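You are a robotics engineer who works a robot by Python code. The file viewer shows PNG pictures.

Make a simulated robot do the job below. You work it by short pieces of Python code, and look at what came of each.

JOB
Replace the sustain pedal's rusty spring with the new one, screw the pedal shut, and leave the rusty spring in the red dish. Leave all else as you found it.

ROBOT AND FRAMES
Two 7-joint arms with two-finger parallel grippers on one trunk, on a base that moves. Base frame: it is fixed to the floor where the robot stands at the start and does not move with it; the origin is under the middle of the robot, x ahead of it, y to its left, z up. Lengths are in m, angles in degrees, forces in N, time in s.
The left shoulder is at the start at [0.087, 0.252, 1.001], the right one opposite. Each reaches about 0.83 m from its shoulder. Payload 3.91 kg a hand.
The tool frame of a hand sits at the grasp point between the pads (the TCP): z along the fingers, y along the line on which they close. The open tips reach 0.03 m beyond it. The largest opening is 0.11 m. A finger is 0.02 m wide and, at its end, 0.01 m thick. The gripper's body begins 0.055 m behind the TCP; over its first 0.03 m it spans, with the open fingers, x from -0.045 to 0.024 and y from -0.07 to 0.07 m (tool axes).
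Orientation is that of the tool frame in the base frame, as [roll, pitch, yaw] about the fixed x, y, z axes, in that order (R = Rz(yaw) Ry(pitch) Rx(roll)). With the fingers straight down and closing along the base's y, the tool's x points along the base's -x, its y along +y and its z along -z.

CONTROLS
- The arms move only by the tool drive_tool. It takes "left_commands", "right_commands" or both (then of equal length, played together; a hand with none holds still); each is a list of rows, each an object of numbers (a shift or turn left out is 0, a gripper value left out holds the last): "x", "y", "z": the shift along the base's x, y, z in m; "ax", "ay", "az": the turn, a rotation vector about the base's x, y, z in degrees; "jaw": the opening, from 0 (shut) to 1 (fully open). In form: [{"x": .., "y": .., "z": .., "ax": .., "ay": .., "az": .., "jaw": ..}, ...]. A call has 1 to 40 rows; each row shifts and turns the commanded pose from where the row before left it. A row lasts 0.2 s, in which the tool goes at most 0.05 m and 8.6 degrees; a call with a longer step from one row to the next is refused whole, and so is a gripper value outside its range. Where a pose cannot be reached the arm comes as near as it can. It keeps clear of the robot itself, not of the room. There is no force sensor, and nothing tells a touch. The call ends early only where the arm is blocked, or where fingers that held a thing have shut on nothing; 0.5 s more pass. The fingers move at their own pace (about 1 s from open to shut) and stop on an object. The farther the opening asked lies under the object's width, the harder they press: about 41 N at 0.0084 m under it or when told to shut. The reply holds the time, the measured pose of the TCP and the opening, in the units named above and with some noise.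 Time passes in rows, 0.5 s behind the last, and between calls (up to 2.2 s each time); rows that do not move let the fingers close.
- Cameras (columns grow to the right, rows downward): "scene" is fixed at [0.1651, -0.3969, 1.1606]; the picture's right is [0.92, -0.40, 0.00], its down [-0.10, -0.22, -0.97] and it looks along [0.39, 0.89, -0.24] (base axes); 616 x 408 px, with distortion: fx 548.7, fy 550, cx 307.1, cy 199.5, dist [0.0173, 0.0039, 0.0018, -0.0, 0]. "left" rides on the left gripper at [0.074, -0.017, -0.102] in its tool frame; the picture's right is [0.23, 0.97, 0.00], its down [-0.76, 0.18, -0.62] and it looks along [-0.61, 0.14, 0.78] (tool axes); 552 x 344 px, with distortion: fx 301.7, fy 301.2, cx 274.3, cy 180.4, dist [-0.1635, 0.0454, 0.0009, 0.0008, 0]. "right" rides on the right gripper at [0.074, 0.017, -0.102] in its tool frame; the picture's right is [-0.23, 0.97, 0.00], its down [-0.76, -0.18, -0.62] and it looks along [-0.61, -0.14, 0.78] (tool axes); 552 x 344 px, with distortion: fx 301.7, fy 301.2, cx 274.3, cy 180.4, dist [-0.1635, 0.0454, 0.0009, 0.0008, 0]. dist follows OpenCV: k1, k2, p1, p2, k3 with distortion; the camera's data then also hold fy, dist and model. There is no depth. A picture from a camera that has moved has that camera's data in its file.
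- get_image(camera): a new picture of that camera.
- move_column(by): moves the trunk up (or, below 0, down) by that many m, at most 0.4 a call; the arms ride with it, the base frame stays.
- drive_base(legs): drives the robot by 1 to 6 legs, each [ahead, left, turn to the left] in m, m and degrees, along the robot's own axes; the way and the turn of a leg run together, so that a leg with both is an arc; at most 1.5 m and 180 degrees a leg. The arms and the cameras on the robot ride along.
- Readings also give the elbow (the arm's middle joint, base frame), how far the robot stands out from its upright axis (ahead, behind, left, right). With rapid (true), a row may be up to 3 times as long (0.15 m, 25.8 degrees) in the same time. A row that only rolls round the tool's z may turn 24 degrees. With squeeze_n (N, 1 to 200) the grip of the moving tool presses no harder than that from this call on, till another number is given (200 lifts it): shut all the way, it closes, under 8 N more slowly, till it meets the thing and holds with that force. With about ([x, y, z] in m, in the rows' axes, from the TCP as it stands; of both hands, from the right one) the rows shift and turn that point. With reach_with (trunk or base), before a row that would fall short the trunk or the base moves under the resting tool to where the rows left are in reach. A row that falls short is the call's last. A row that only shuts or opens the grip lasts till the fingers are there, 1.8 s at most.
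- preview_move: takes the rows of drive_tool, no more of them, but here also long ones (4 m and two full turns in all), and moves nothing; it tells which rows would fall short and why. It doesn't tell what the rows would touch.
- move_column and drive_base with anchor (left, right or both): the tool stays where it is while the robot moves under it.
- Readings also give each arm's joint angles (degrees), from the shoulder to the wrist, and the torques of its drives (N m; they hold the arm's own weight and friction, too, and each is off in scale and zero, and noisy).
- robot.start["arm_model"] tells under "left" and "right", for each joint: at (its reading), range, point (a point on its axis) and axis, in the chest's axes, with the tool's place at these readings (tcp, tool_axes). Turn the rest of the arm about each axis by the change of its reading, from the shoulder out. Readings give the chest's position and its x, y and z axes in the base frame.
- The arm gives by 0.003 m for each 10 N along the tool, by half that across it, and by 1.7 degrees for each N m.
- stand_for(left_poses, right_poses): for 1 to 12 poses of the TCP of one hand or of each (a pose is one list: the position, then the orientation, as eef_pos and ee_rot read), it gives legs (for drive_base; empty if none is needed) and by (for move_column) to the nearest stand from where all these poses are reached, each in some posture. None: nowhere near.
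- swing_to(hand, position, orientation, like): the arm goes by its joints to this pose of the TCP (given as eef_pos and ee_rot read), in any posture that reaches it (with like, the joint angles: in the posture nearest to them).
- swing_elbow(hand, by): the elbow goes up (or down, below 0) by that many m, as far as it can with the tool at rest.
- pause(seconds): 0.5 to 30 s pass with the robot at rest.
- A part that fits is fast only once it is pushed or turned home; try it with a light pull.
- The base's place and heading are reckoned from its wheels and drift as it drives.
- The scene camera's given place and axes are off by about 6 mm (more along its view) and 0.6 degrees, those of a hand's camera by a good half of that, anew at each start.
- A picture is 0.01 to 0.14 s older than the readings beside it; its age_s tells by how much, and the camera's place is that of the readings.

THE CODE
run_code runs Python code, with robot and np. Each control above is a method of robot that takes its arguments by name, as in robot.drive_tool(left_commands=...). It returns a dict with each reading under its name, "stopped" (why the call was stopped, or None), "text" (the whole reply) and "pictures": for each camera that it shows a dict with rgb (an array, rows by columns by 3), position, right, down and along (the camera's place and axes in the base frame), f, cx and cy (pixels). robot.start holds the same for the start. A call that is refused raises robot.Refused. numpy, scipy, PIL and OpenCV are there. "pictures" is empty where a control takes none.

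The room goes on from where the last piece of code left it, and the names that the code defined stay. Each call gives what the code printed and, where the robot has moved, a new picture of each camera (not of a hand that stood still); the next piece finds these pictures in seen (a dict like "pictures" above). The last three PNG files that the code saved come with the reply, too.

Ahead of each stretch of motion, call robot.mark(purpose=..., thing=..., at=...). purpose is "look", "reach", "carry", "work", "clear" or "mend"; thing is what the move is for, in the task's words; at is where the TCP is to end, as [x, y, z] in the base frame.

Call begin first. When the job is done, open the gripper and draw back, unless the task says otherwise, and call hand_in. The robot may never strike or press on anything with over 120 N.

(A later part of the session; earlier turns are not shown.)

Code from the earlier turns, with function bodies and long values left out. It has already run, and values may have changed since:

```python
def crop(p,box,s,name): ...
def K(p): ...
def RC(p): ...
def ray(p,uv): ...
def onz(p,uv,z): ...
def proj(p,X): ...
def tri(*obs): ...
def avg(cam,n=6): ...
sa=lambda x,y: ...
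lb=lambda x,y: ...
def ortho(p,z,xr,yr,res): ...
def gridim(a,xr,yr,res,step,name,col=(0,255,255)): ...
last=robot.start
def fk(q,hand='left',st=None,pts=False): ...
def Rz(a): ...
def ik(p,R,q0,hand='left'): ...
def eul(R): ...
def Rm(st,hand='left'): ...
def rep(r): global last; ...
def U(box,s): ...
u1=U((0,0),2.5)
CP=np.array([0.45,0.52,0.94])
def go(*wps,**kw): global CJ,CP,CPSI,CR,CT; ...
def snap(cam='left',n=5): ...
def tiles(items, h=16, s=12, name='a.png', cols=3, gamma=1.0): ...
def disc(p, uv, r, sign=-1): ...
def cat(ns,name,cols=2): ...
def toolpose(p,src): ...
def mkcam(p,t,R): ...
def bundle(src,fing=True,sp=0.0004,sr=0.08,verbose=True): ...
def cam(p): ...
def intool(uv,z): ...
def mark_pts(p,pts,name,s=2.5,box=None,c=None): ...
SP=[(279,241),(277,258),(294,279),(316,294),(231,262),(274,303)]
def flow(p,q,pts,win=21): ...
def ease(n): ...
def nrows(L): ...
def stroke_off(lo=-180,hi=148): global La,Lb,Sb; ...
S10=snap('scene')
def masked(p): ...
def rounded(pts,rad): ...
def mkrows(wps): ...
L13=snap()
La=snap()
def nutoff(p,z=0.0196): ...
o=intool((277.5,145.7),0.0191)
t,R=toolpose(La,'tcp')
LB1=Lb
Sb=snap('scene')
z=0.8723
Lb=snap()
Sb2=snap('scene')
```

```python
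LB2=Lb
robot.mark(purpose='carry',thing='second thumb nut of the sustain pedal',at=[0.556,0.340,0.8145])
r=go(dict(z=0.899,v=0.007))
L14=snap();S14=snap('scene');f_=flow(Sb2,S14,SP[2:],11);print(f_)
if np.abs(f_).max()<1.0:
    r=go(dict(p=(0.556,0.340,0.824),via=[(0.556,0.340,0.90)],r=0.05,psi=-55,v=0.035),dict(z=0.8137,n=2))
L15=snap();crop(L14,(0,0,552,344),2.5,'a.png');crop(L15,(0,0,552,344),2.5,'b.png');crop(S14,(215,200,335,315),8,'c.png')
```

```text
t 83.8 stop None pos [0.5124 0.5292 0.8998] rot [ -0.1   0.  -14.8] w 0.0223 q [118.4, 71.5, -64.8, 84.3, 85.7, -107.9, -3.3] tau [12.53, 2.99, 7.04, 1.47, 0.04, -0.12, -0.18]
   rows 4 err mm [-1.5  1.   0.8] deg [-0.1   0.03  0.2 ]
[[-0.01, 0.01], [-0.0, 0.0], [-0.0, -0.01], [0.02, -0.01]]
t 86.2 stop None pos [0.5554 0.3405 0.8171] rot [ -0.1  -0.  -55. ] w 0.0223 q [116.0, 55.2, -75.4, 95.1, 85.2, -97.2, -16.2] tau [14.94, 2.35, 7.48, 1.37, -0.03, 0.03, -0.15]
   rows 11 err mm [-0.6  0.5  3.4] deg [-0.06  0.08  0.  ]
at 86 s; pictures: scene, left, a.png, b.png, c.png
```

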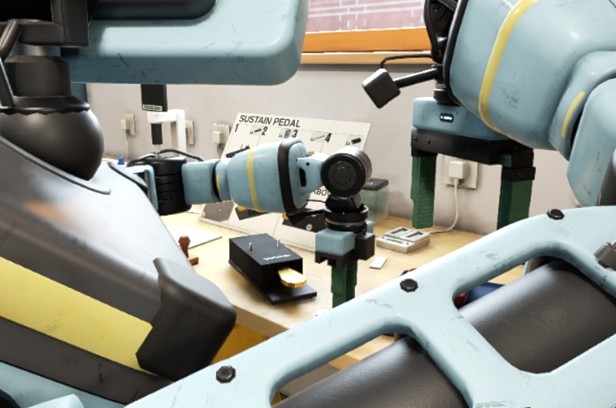

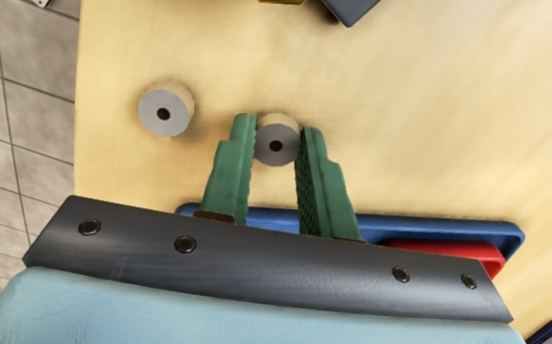

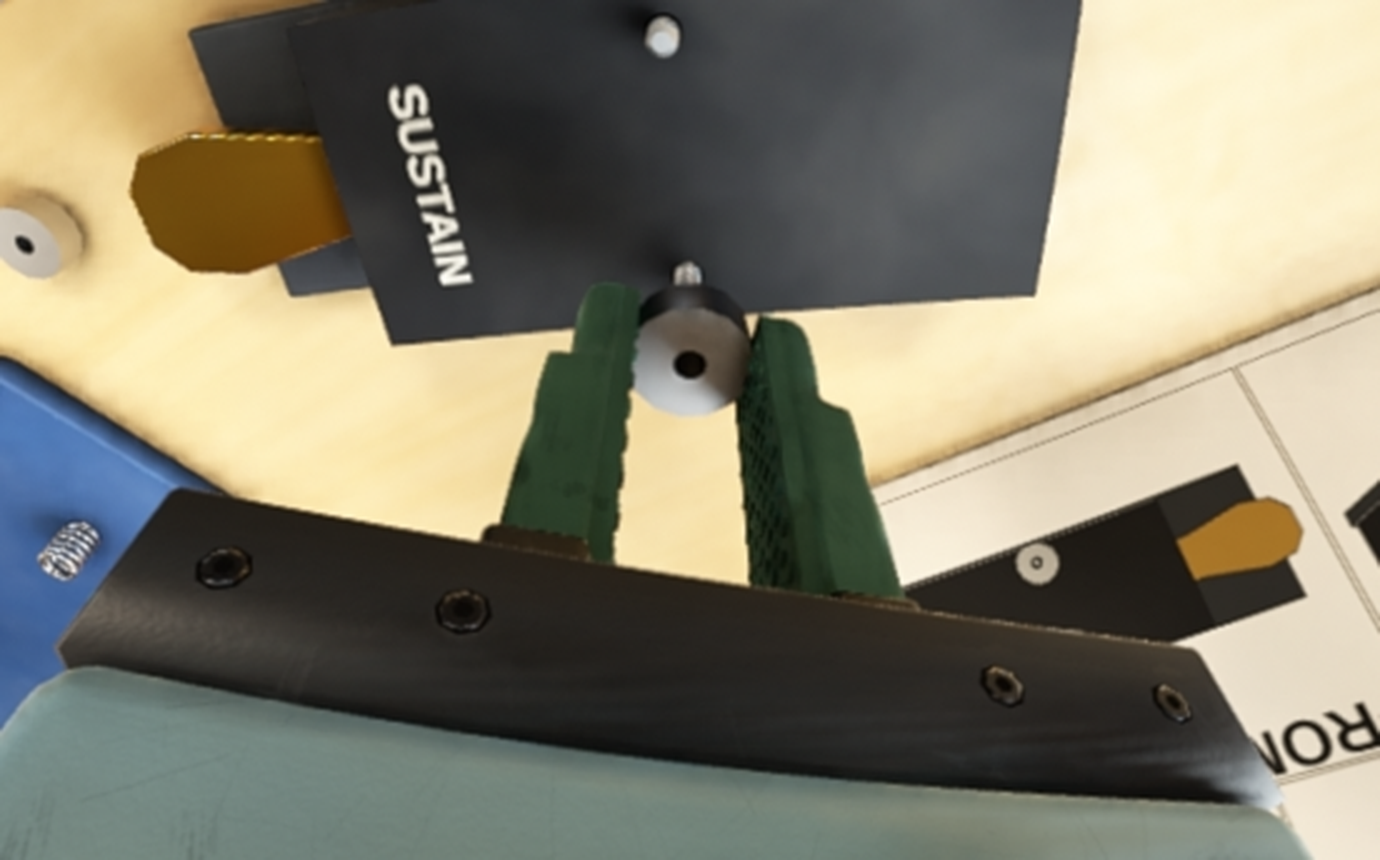

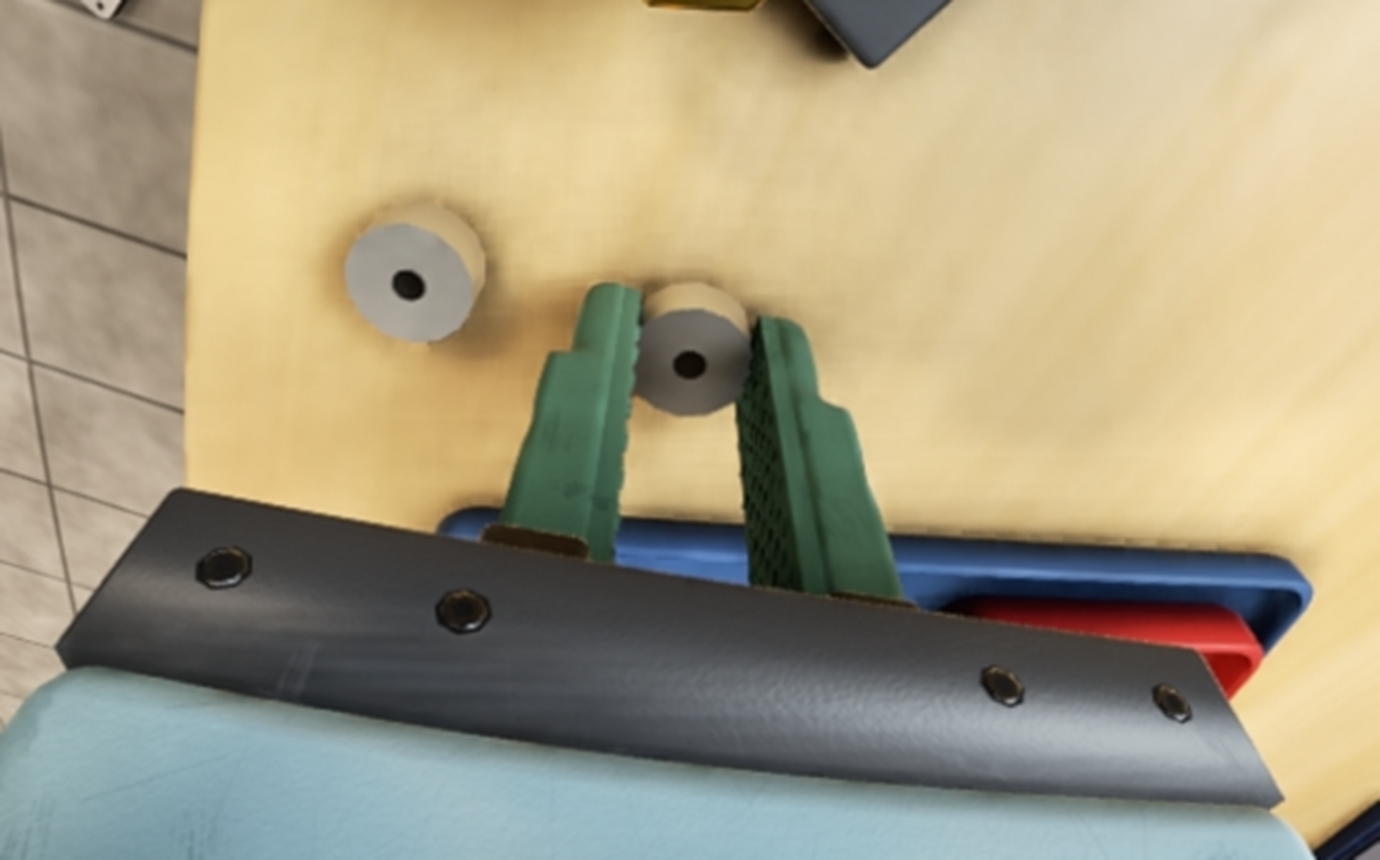

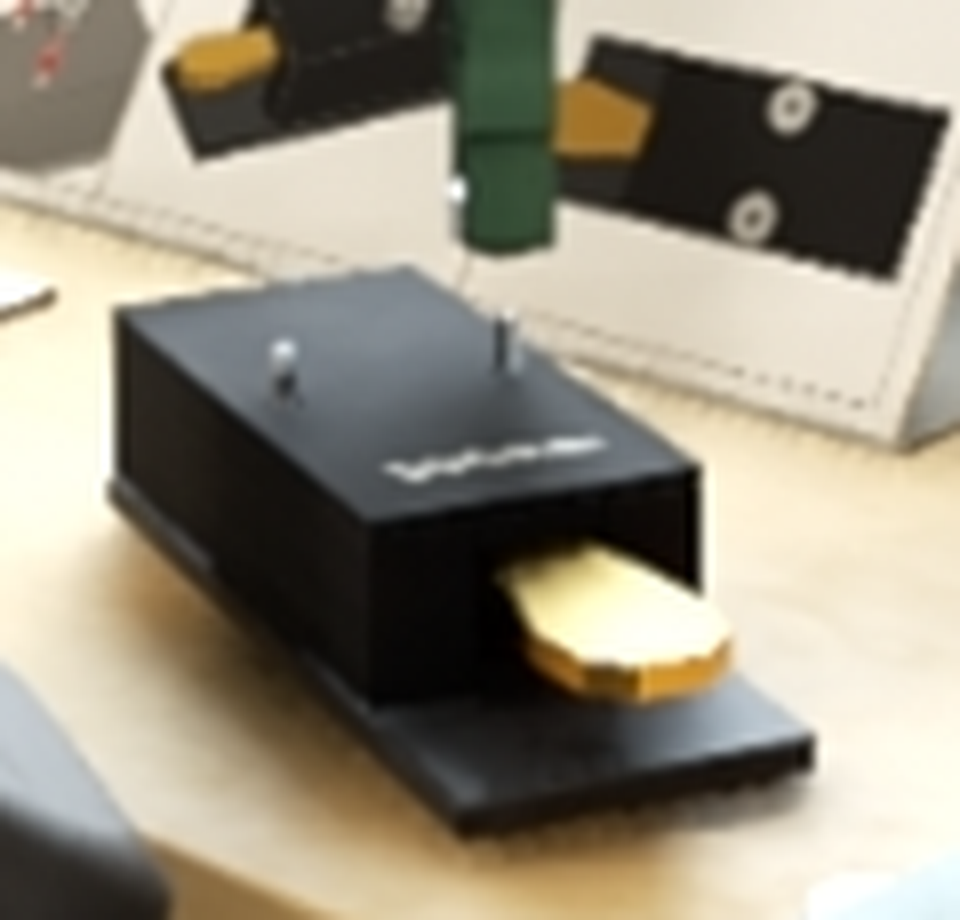

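```python
PARK_B=(np.array([0.5554,0.3405,0.8142]),-55.)
c=cam(L14);print(onz(c,u1(391,345),0.8353),onz(c,u1(1035,296),0.8353),onz(c,u1(288,27),0.8353))
robot.mark(purpose='clear',thing='second thumb nut of the sustain pedal',at=[0.556,0.34,0.85])
go(dict(z=0.8168),dict(w=0.036),dict(z=0.845,v=0.02))
L16=snap()
robot.mark(purpose='reach',thing='cover of the sustain pedal',at=[0.4859,0.5268,0.835])
go(dict(p=(0.4859,0.5268,0.885),via=[(0.55,0.35,0.905),(0.4859,0.5268,0.91)],psi=-86.7,w=0.104))
L17=snap();S17=snap('scene');crop(L17,(0,0,552,344),2.5,'a.png')
```

```text
[0.5292 0.4501 0.8353] [0.52   0.6164 0.8353] [0.4504 0.4462 0.8353]
t 87.7 stop None pos [0.555  0.3415 0.8471] rot [ -0.1  -0.  -55. ] w 0.0364 q [118.4, 55.1, -73.7, 94.8, 86.9, -100.8, -16.2] tau [15.32, 1.59, 7.16, 0.49, 0.12, -0.14, -0.1]
   rows 4 err mm [-1.   1.5  2.1] deg [-0.06  0.08  0.  ]
t 89.6 stop None pos [0.4856 0.5292 0.8863] rot [ -0.3   0.  -86.7] w 0.1041 q [118.3, 77.0, -68.6, 91.2, 88.8, -104.6, -72.9] tau [10.97, 2.2, 7.16, 0.75, -0.11, -0.07, -0.08]
   rows 8 err mm [-0.3  2.4  1.3] deg [-0.02  0.3   0.  ]
at 90 s; pictures: scene, left, a.png
```

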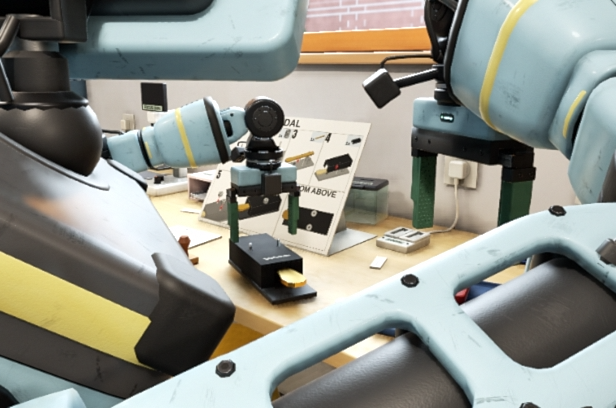

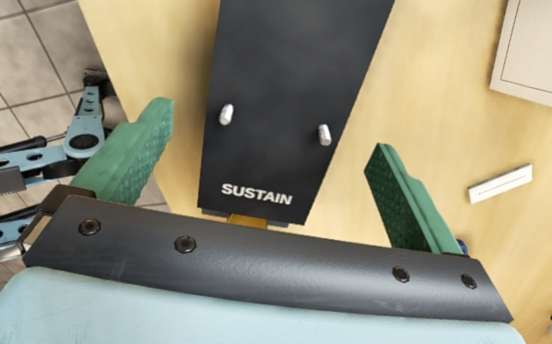

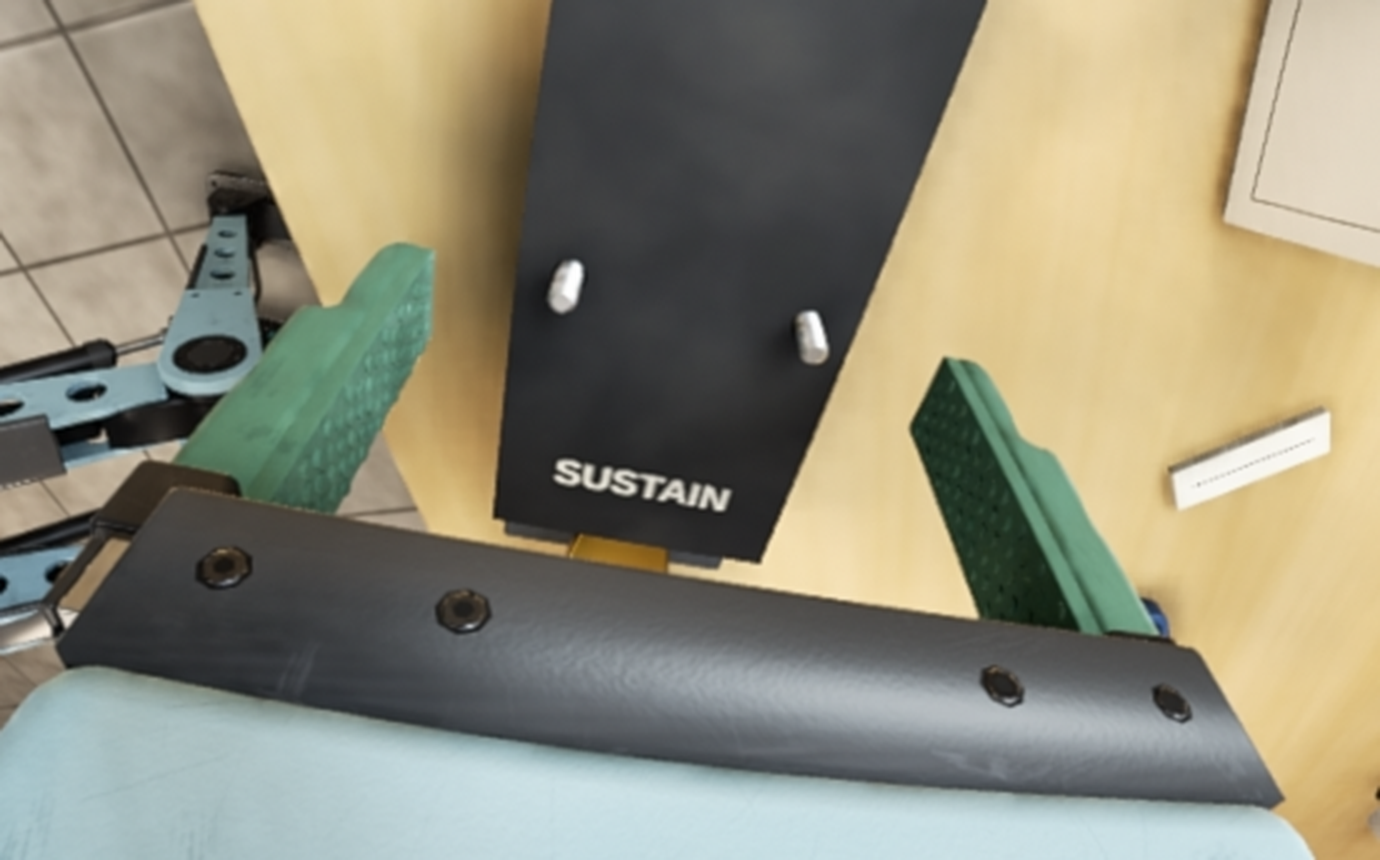

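```python
print(last['text'])
c=cam(L17);a=onz(c,u1(494,518),0.8353);b=onz(c,u1(762,563),0.8353);d=onz(c,u1(551,0.5),0.8353);e=onz(c,u1(987,0.5),0.8353);print(a,b,d,e)
ang=lambda v:np.degrees(np.arctan2(v[1],v[0]))
print(ang(b-a),ang(d-a)-90,ang(e-b)-90,onz(c,u1(561,300),0.849),onz(c,u1(816,352),0.849))
CP=CP+np.array([-0.0005,0.0019,0.0014])
go(dict(p=(0.4858,0.5300,0.836),v=0.018))
L18=snap();S18=snap('scene');crop(L18,(0,0,552,344),2.5,'a.png')
```

```text
time: 89.6
left_eef_pos: [0.4856, 0.5292, 0.8863]
left_ee_rot: [-179.7, 0.0, 93.3]
left_gripper_width: 0.1041
left_joint angles: [118.3, 77.0, -68.6, 91.2, 88.8, -104.6, -72.9]
left_joint torques: [10.97, 2.2, 7.16, 0.75, -0.11, -0.07, -0.08]
left_elbow: [0.1878, 0.5717, 1.002]
right_eef_pos: [0.4984, 0.0015, 1.0309]
right_ee_rot: [-179.9, 0.1, -180.0]
right_gripper_width: 0.1103
right_joint angles: [138.4, 6.7, -68.1, 79.8, -80.7, 114.8, -102.4]
right_joint torques: [19.55, 0.29, 10.83, -3.0, 0.3, -0.17, 0.13]
right_elbow: [0.4128, -0.2626, 1.087]
left joints allow a turn about the tool's z of: [100.0, -240.0]
trunk travel left (down, up): [-0.26, 0.254]
robot x, y, heading: [-0.0011, -0.0014, -0.0]
stands out: [0.553, 0.32, 0.631, 0.336]
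chest position: [0.0709, -0.0011, 1.015]
chest axes: [[0.8133, 0.0, -0.5818], [0.0, 1.0, 0.0], [0.5818, 0.0, 0.8133]]
[0.4511 0.4477 0.8353] [0.5302 0.4523 0.8353] [0.443  0.5819 0.8353] [0.5211 0.6061 0.8353]
3.2768390661412536 3.452138568402603 3.388750272174505 [0.4579 0.5278 0.849 ] [0.5134 0.531  0.849 ]
t 90.8 stop None pos [0.4856 0.5293 0.8351] rot [ -0.3   0.1 -86.6] w 0.1041 q [112.3, 78.0, -70.3, 92.3, 87.6, -97.1, -72.9] tau [10.53, 4.3, 7.47, 1.27, -0.01, 0.03, -0.05]
   rows 4 err mm [-0.2 -0.7 -0.9] deg [0.08 0.31 0.1 ]
at 91 s; pictures: scene, left, a.png
```

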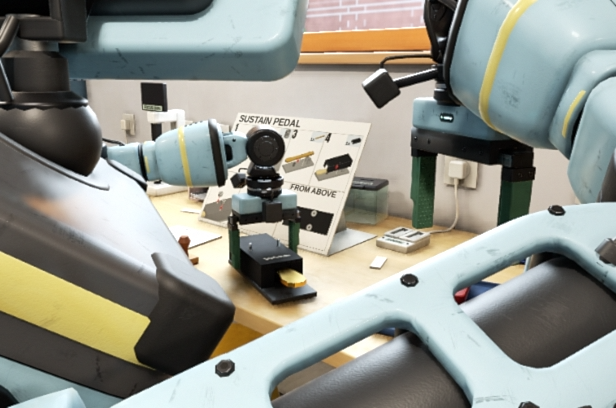

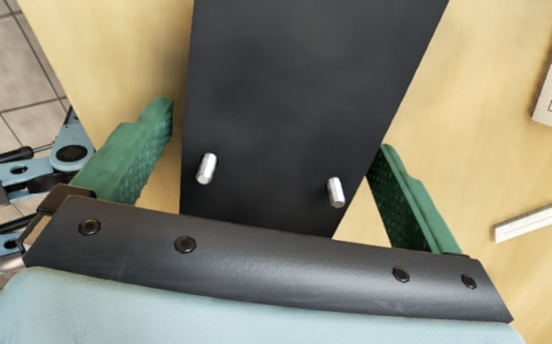

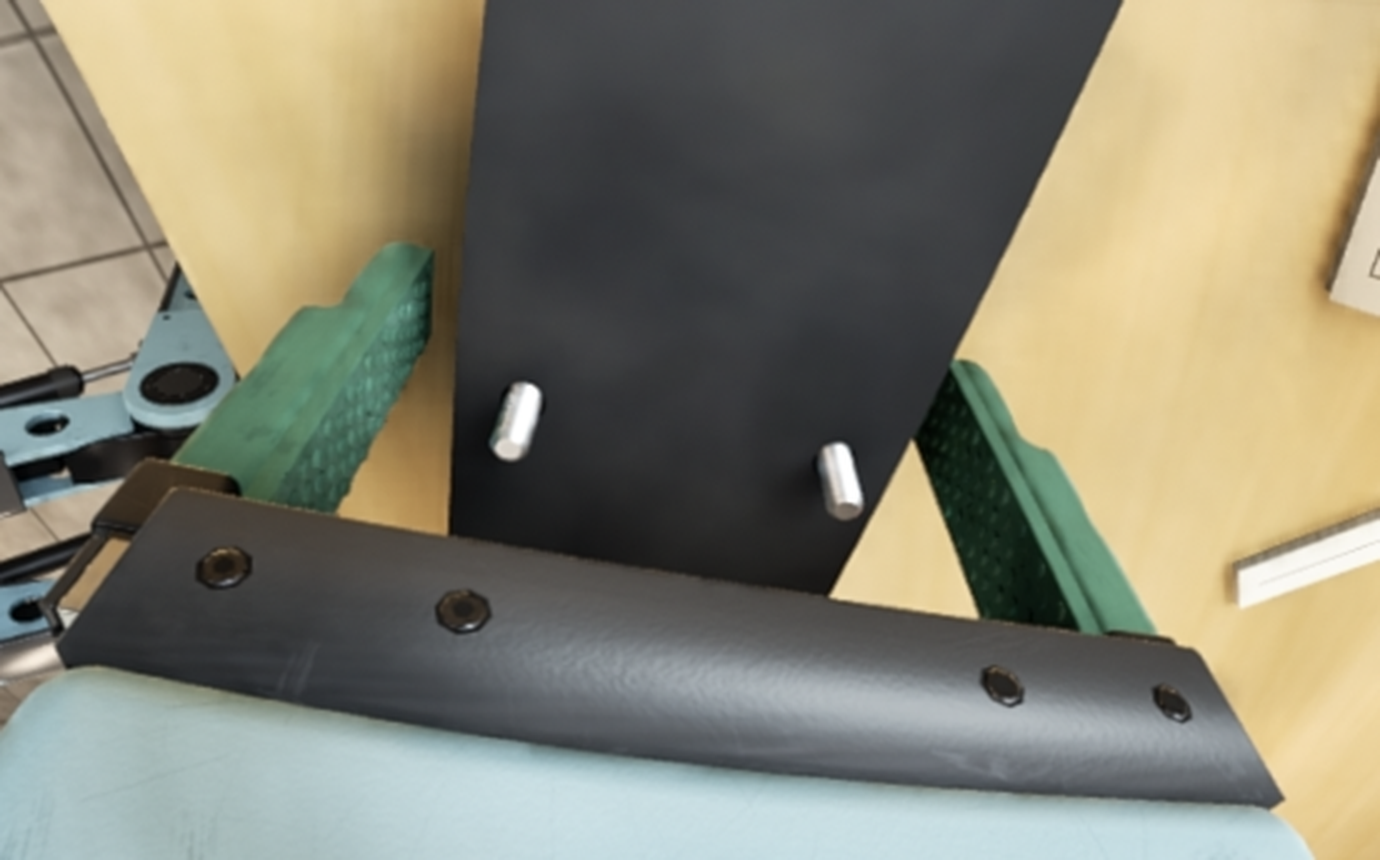

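```python
print([intool(u1(*q),-0.0002) for q in [(485,1),(450,530),(1124,1),(831,594)]],[intool(u1(*q),-0.0137) for q in [(509,448),(846,508)]])
robot.mark(purpose='carry',thing='cover of the sustain pedal',at=[0.4858,0.53,0.90])
go(dict(w=0),squeeze_n=30)
LC0=snap();SC0=snap('scene')
go(dict(d=(0,0,0.004),n=2))
LC1=snap();SC1=snap('scene');print(flow(SC0,SC1,SP[1:],11))
crop(LC1,(0,0,552,344),2.5,'a.png');crop(SC1,(215,200,335,315),8,'b.png')
```

```text
[array([ 0.0601, -0.0403, -0.0002]), array([-0.0335, -0.0402, -0.0002]), array([ 0.0801,  0.0386, -0.0002]), array([-0.0344,  0.0381, -0.0002])] [array([ 0.0006, -0.0287, -0.0137]), array([ 0.0004,  0.0259, -0.0137])]
t 92.5 stop None pos [0.4854 0.5294 0.8352] rot [ -0.2   0.1 -86.5] w 0.0797 q [112.3, 78.1, -70.2, 92.4, 87.6, -97.0, -72.8] tau [10.98, 3.46, 7.53, 0.35, -0.14, -0.08, -0.02]
   rows 1 err mm [-0.4 -0.6 -0.8] deg [0.09 0.21 0.2 ]
t 93.4 stop None pos [0.4854 0.5284 0.8394] rot [ -0.1  -0.1 -86.4] w 0.0797 q [112.5, 78.3, -69.9, 92.6, 87.8, -97.5, -72.8] tau [11.03, 3.8, 7.69, 0.84, 0.06, -0.1, -0.07]
   rows 2 err mm [-0.4 -1.6 -0.6] deg [-0.11  0.09  0.3 ]
[[-0.75, -1.63], [-0.07, 0.03], [0.0, 0.0], [-0.04, -0.12], [-0.01, -0.01]]
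at 93 s; pictures: scene, left, a.png, b.png
```

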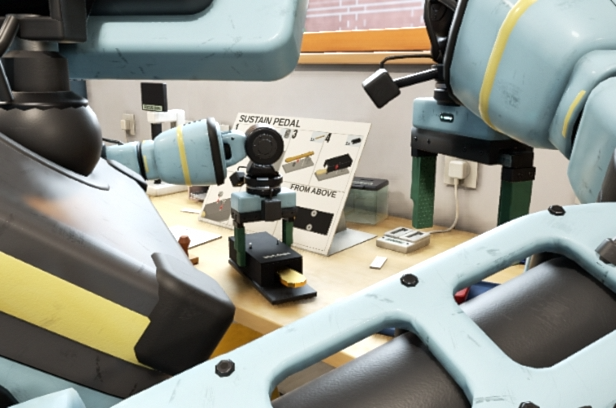

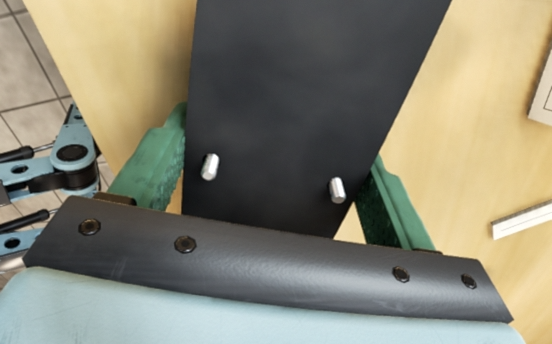

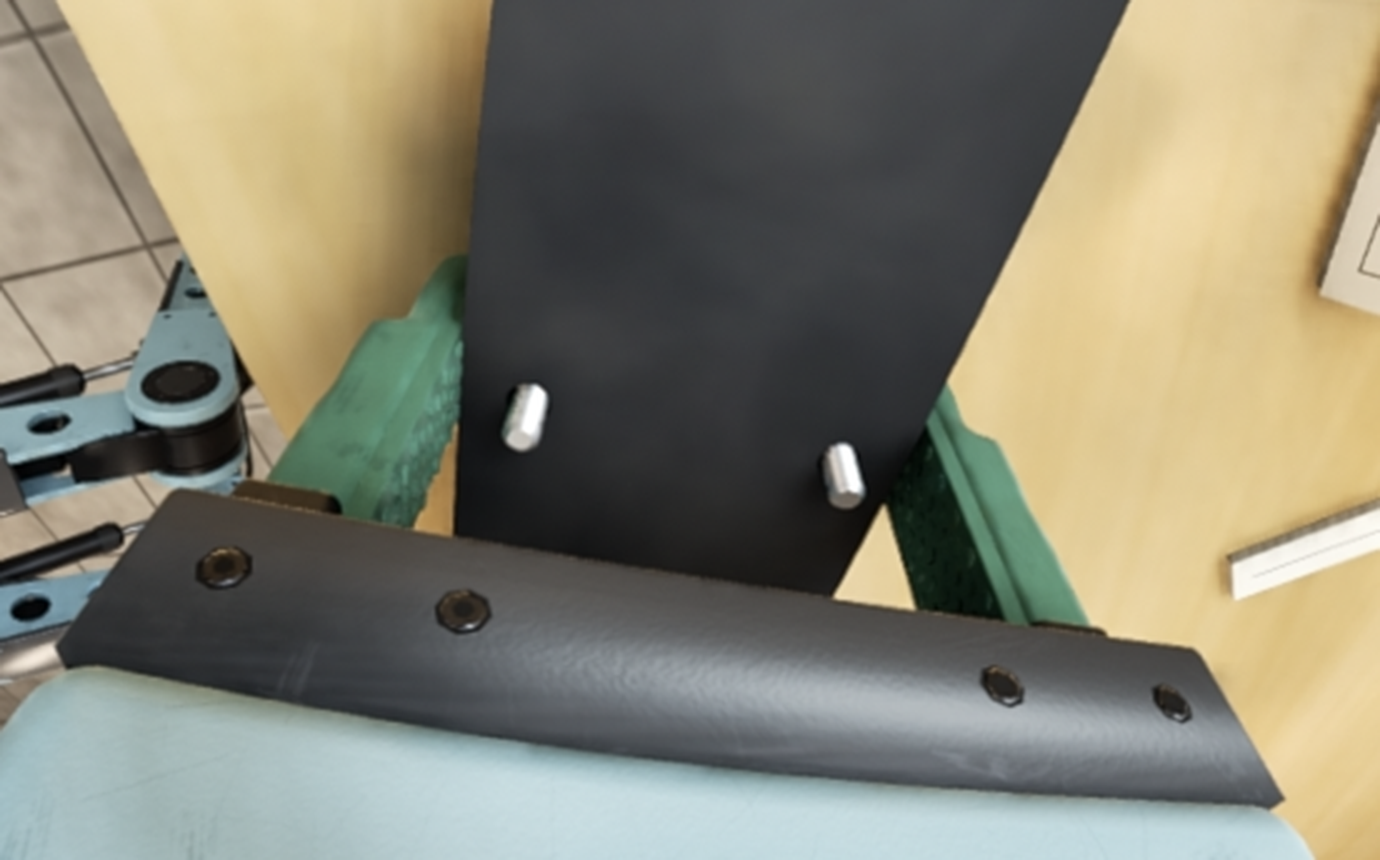

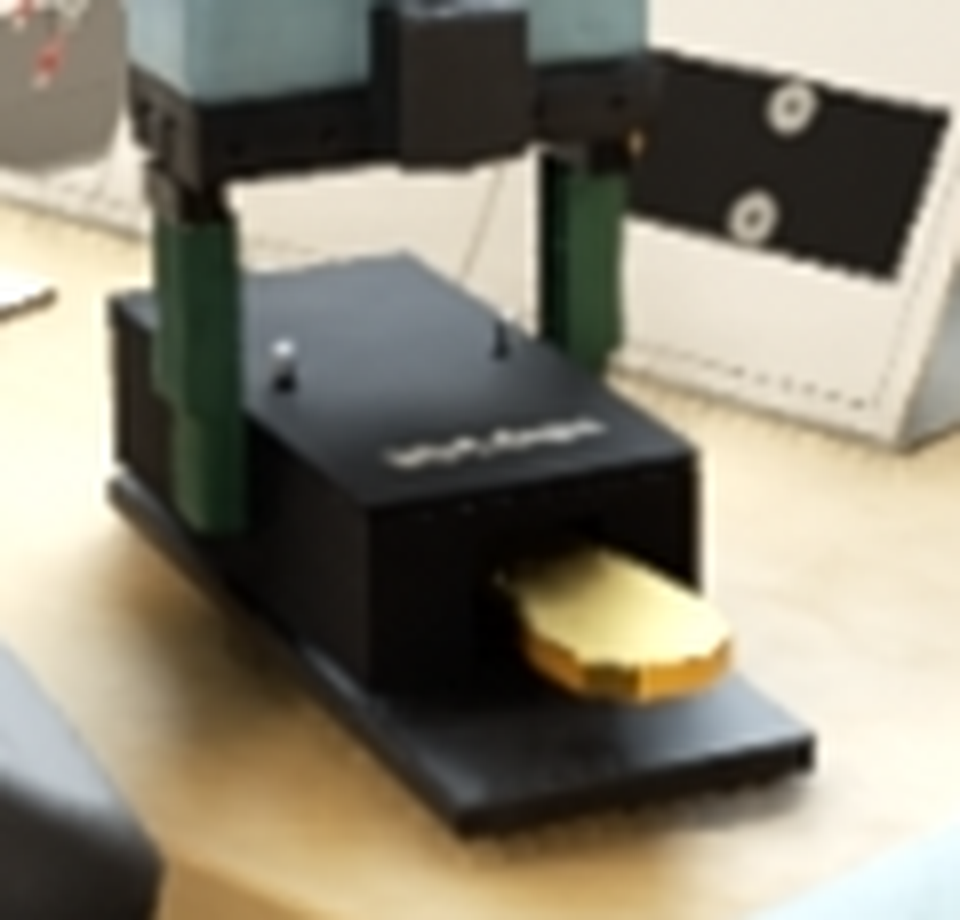

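```python
go(dict(z=0.851,v=0.007))
LC2=snap(n=10);SC2=snap('scene',10)
go(dict(z=0.908,v=0.018))
LC3=snap(n=10);SC3=snap('scene',10);print(flow(SC0,SC3,SP[2:],11))
def gam(p,g=0.5): return (255*(p['rgb']/255.)**g).astype(np.uint8)
crop(gam(LC2),(170,120,380,230),6,'a.png');crop(gam(LC3,0.7),(0,0,552,344),2.5,'b.png');crop(SC3,(215,200,335,315),8,'c.png')
```

```text
t 94.1 stop None pos [0.4862 0.5308 0.8515] rot [ -0.1  -0.1 -86.4] w 0.0797 q [113.5, 78.0, -69.1, 92.2, 87.9, -99.2, -73.0] tau [10.74, 4.14, 7.81, 1.2, 0.0, -0.07, -0.04]
   rows 2 err mm [0.4 0.8 0.5] deg [-0.11  0.09  0.3 ]
t 95.3 stop None pos [0.4856 0.5291 0.9092] rot [ -0.1  -0.1 -86.4] w 0.0797 q [123.1, 76.4, -70.1, 90.2, 89.5, -107.4, -72.9] tau [11.15, 0.25, 7.23, 0.5, -0.1, -0.12, -0.13]
   rows 4 err mm [-0.2 -0.9  1.2] deg [-0.11  0.09  0.3 ]
[[-23.83, -25.71], [0.04, 0.0], [2.16, 0.98], [-0.45, 0.11]]
at 95 s; pictures: scene, left, a.png, b.png, c.png
```

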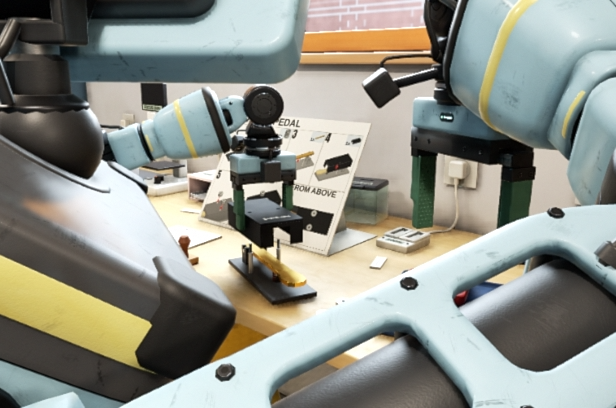

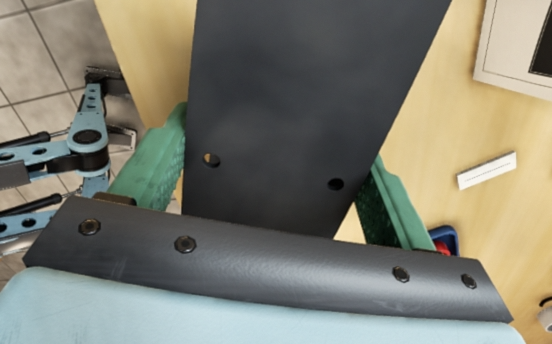

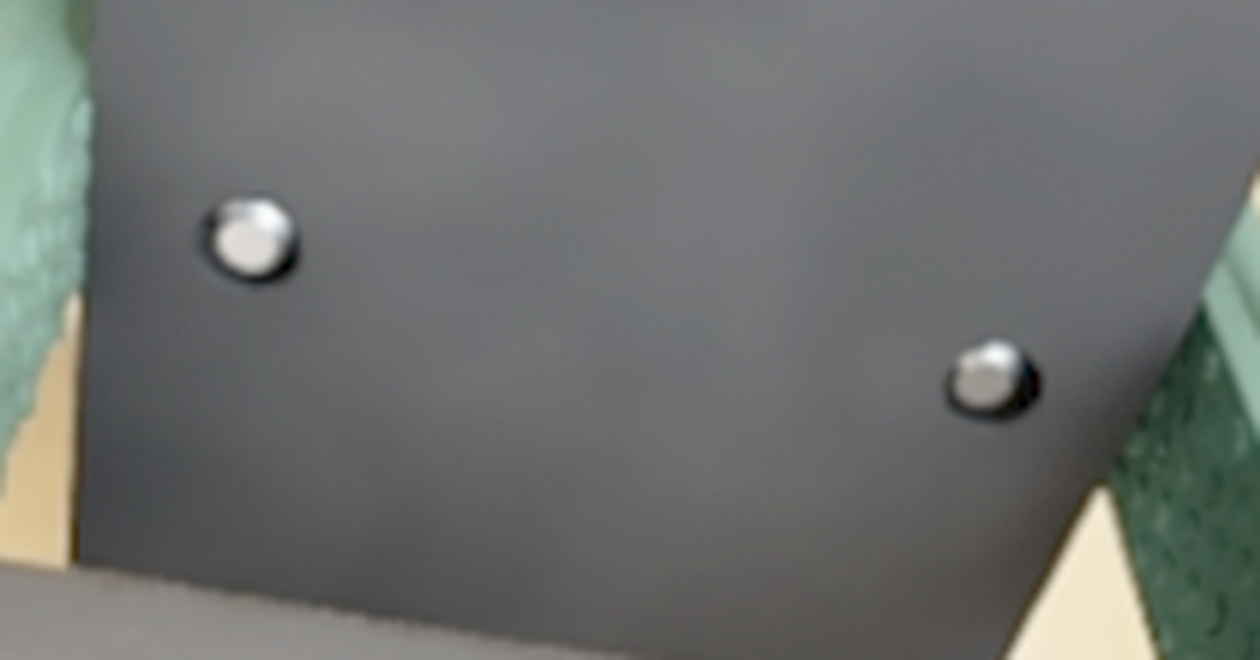

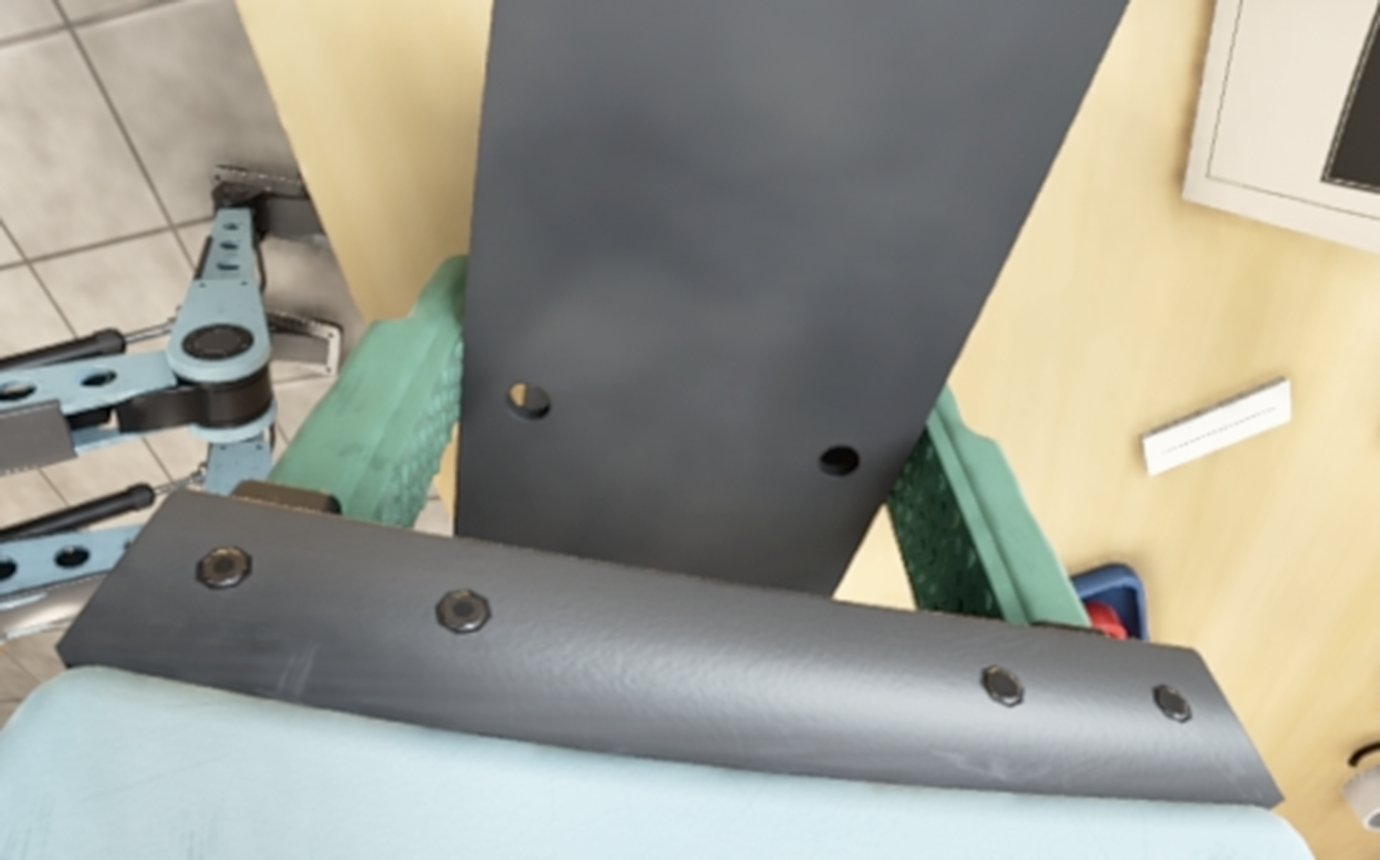

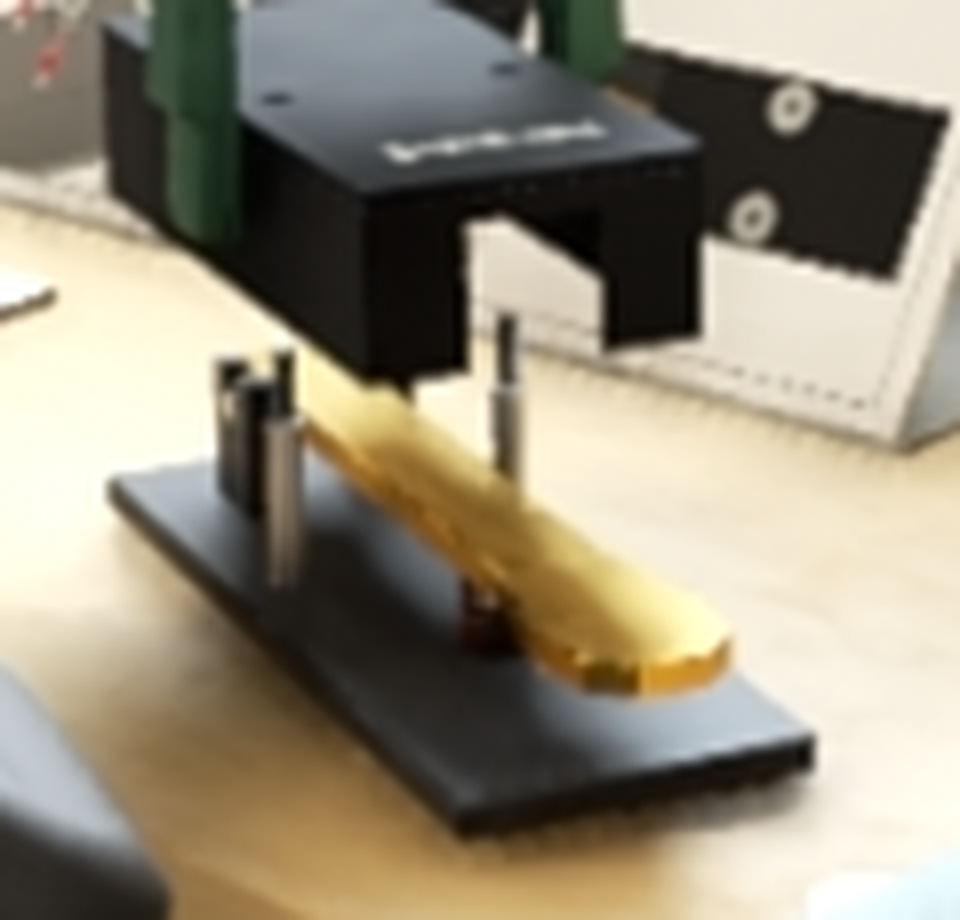

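```python
robot.mark(purpose='carry',thing='cover of the sustain pedal',at=[0.616,0.469,0.8245])
go(dict(p=(0.616,0.469,0.836),via=[(0.616,0.469,0.908)],r=0.04,v=0.035),dict(z=0.8245,n=2))
if last['left_eef_pos'][2]-CP[2]<0.0008: go(dict(z=0.8228))
LC4=snap();SC4=snap('scene',10)
crop(gam(LC4,0.7),(0,0,552,344),2.5,'b.png');crop(gam(SC4,.8),(215,200,400,315),7,'c.png')
```

```text
t 97.3 stop None pos [0.6155 0.4683 0.8258] rot [ -0.1   0.  -86.4] w 0.0797 q [117.9, 52.6, -73.3, 65.1, 81.3, -97.6, -75.3] tau [17.68, 2.11, 6.74, 1.78, 0.0, -0.04, -0.12]
   rows 9 err mm [-0.5 -0.7  1.3] deg [-0.01  0.1   0.3 ]
at 97 s; pictures: scene, left, b.png, c.png
```

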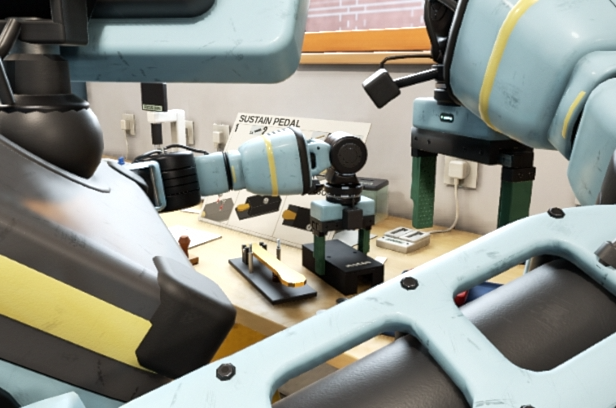

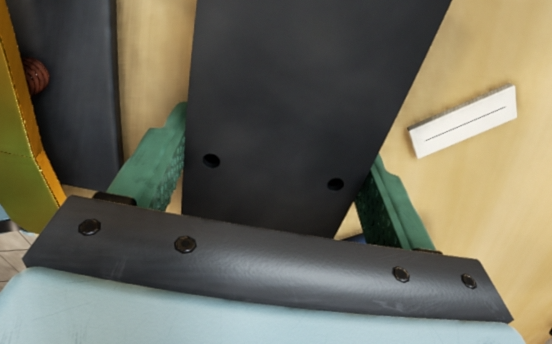

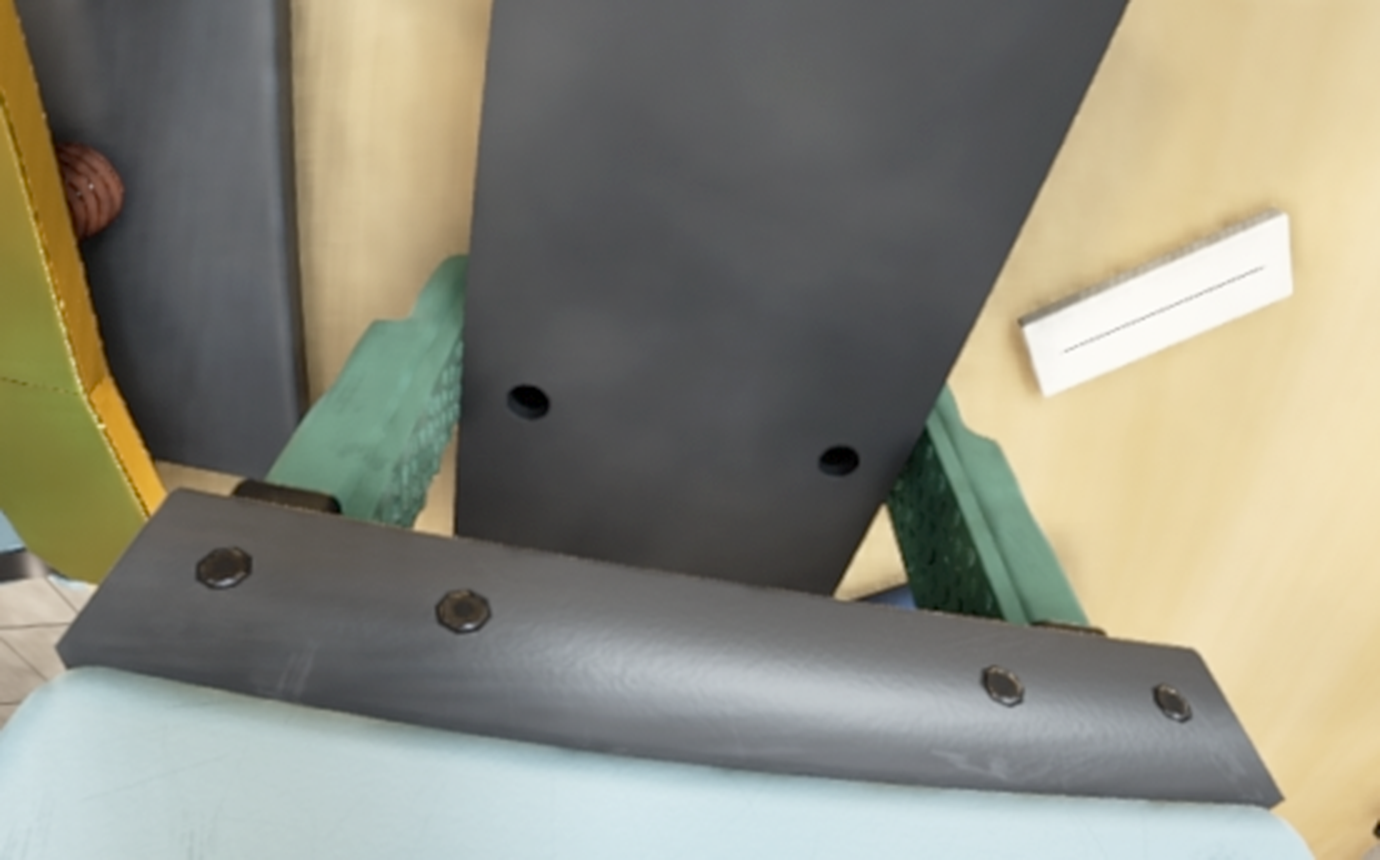

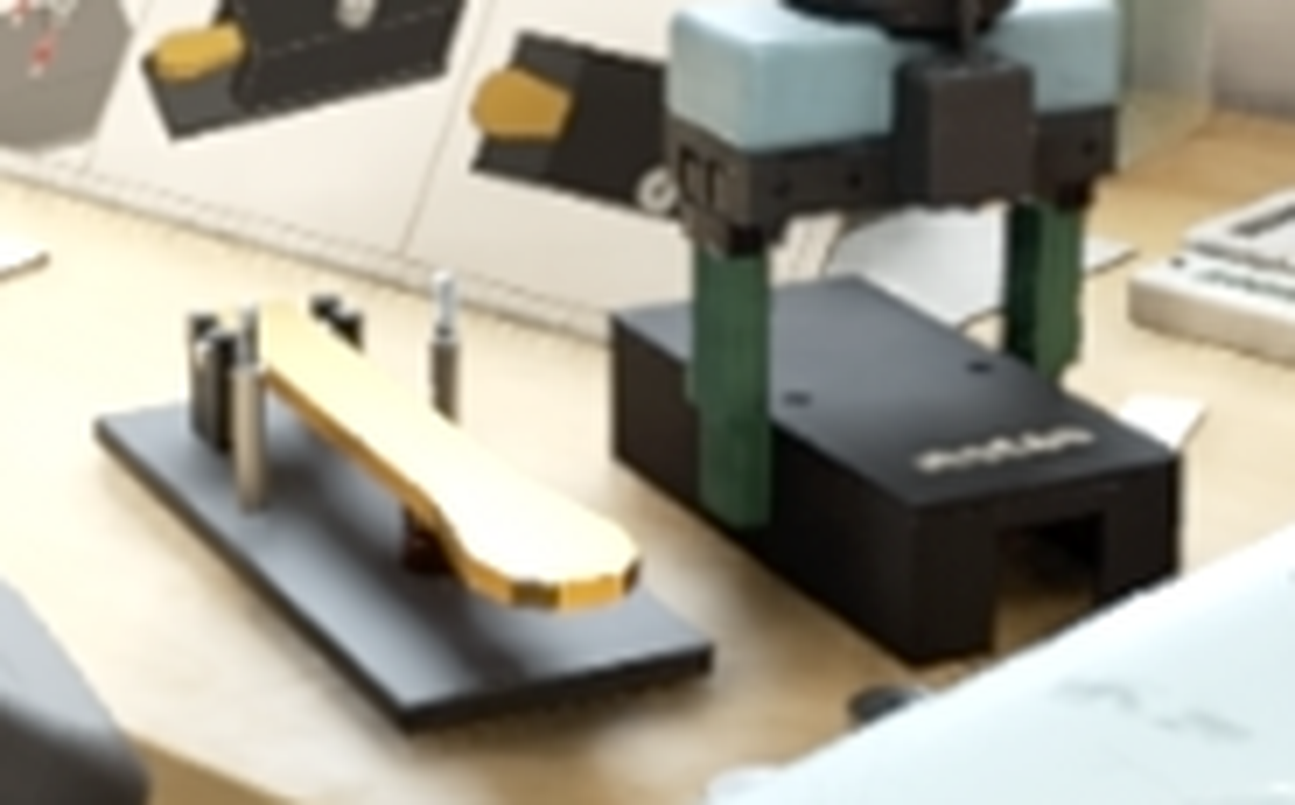

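```python
robot.mark(purpose='clear',thing='cover of the sustain pedal',at=[0.616,0.469,0.875])
go(dict(w=0.098))
LC5=snap();PARK_C=(np.array(last['left_eef_pos']),-86.7)
robot.mark(purpose='reach',thing='lever of the sustain pedal',at=[0.488,0.49,0.84])
go(dict(p=(0.4855,0.542,0.893),via=[(0.616,0.469,0.897)],r=0.035,v=0.035))
L19=snap();crop(gam(L19,0.75),(0,0,552,344),2.5,'a.png');crop(gam(LC5,0.75),(0,0,552,344),2.5,'b.png')
```

```text
t 97.9 stop None pos [0.6154 0.4684 0.826 ] rot [ -0.1   0.  -86.4] w 0.0972 q [117.9, 52.6, -73.3, 65.1, 81.3, -97.6, -75.3] tau [16.84, 1.47, 6.17, 1.47, 0.04, -0.09, -0.1]
   rows 1 err mm [-0.6 -0.6  1.5] deg [-0.01  0.1   0.3 ]
t 99.9 stop None pos [0.4862 0.5421 0.8939] rot [ -0.   -0.1 -86.4] w 0.0972 q [121.8, 77.3, -70.7, 88.8, 88.8, -105.4, -75.3] tau [10.83, 0.86, 7.1, 0.66, -0.01, -0.16, -0.09]
   rows 8 err mm [0.7 0.1 0.9] deg [-0.1  -0.01  0.3 ]
at 100 s; pictures: scene, left, a.png, b.png
```

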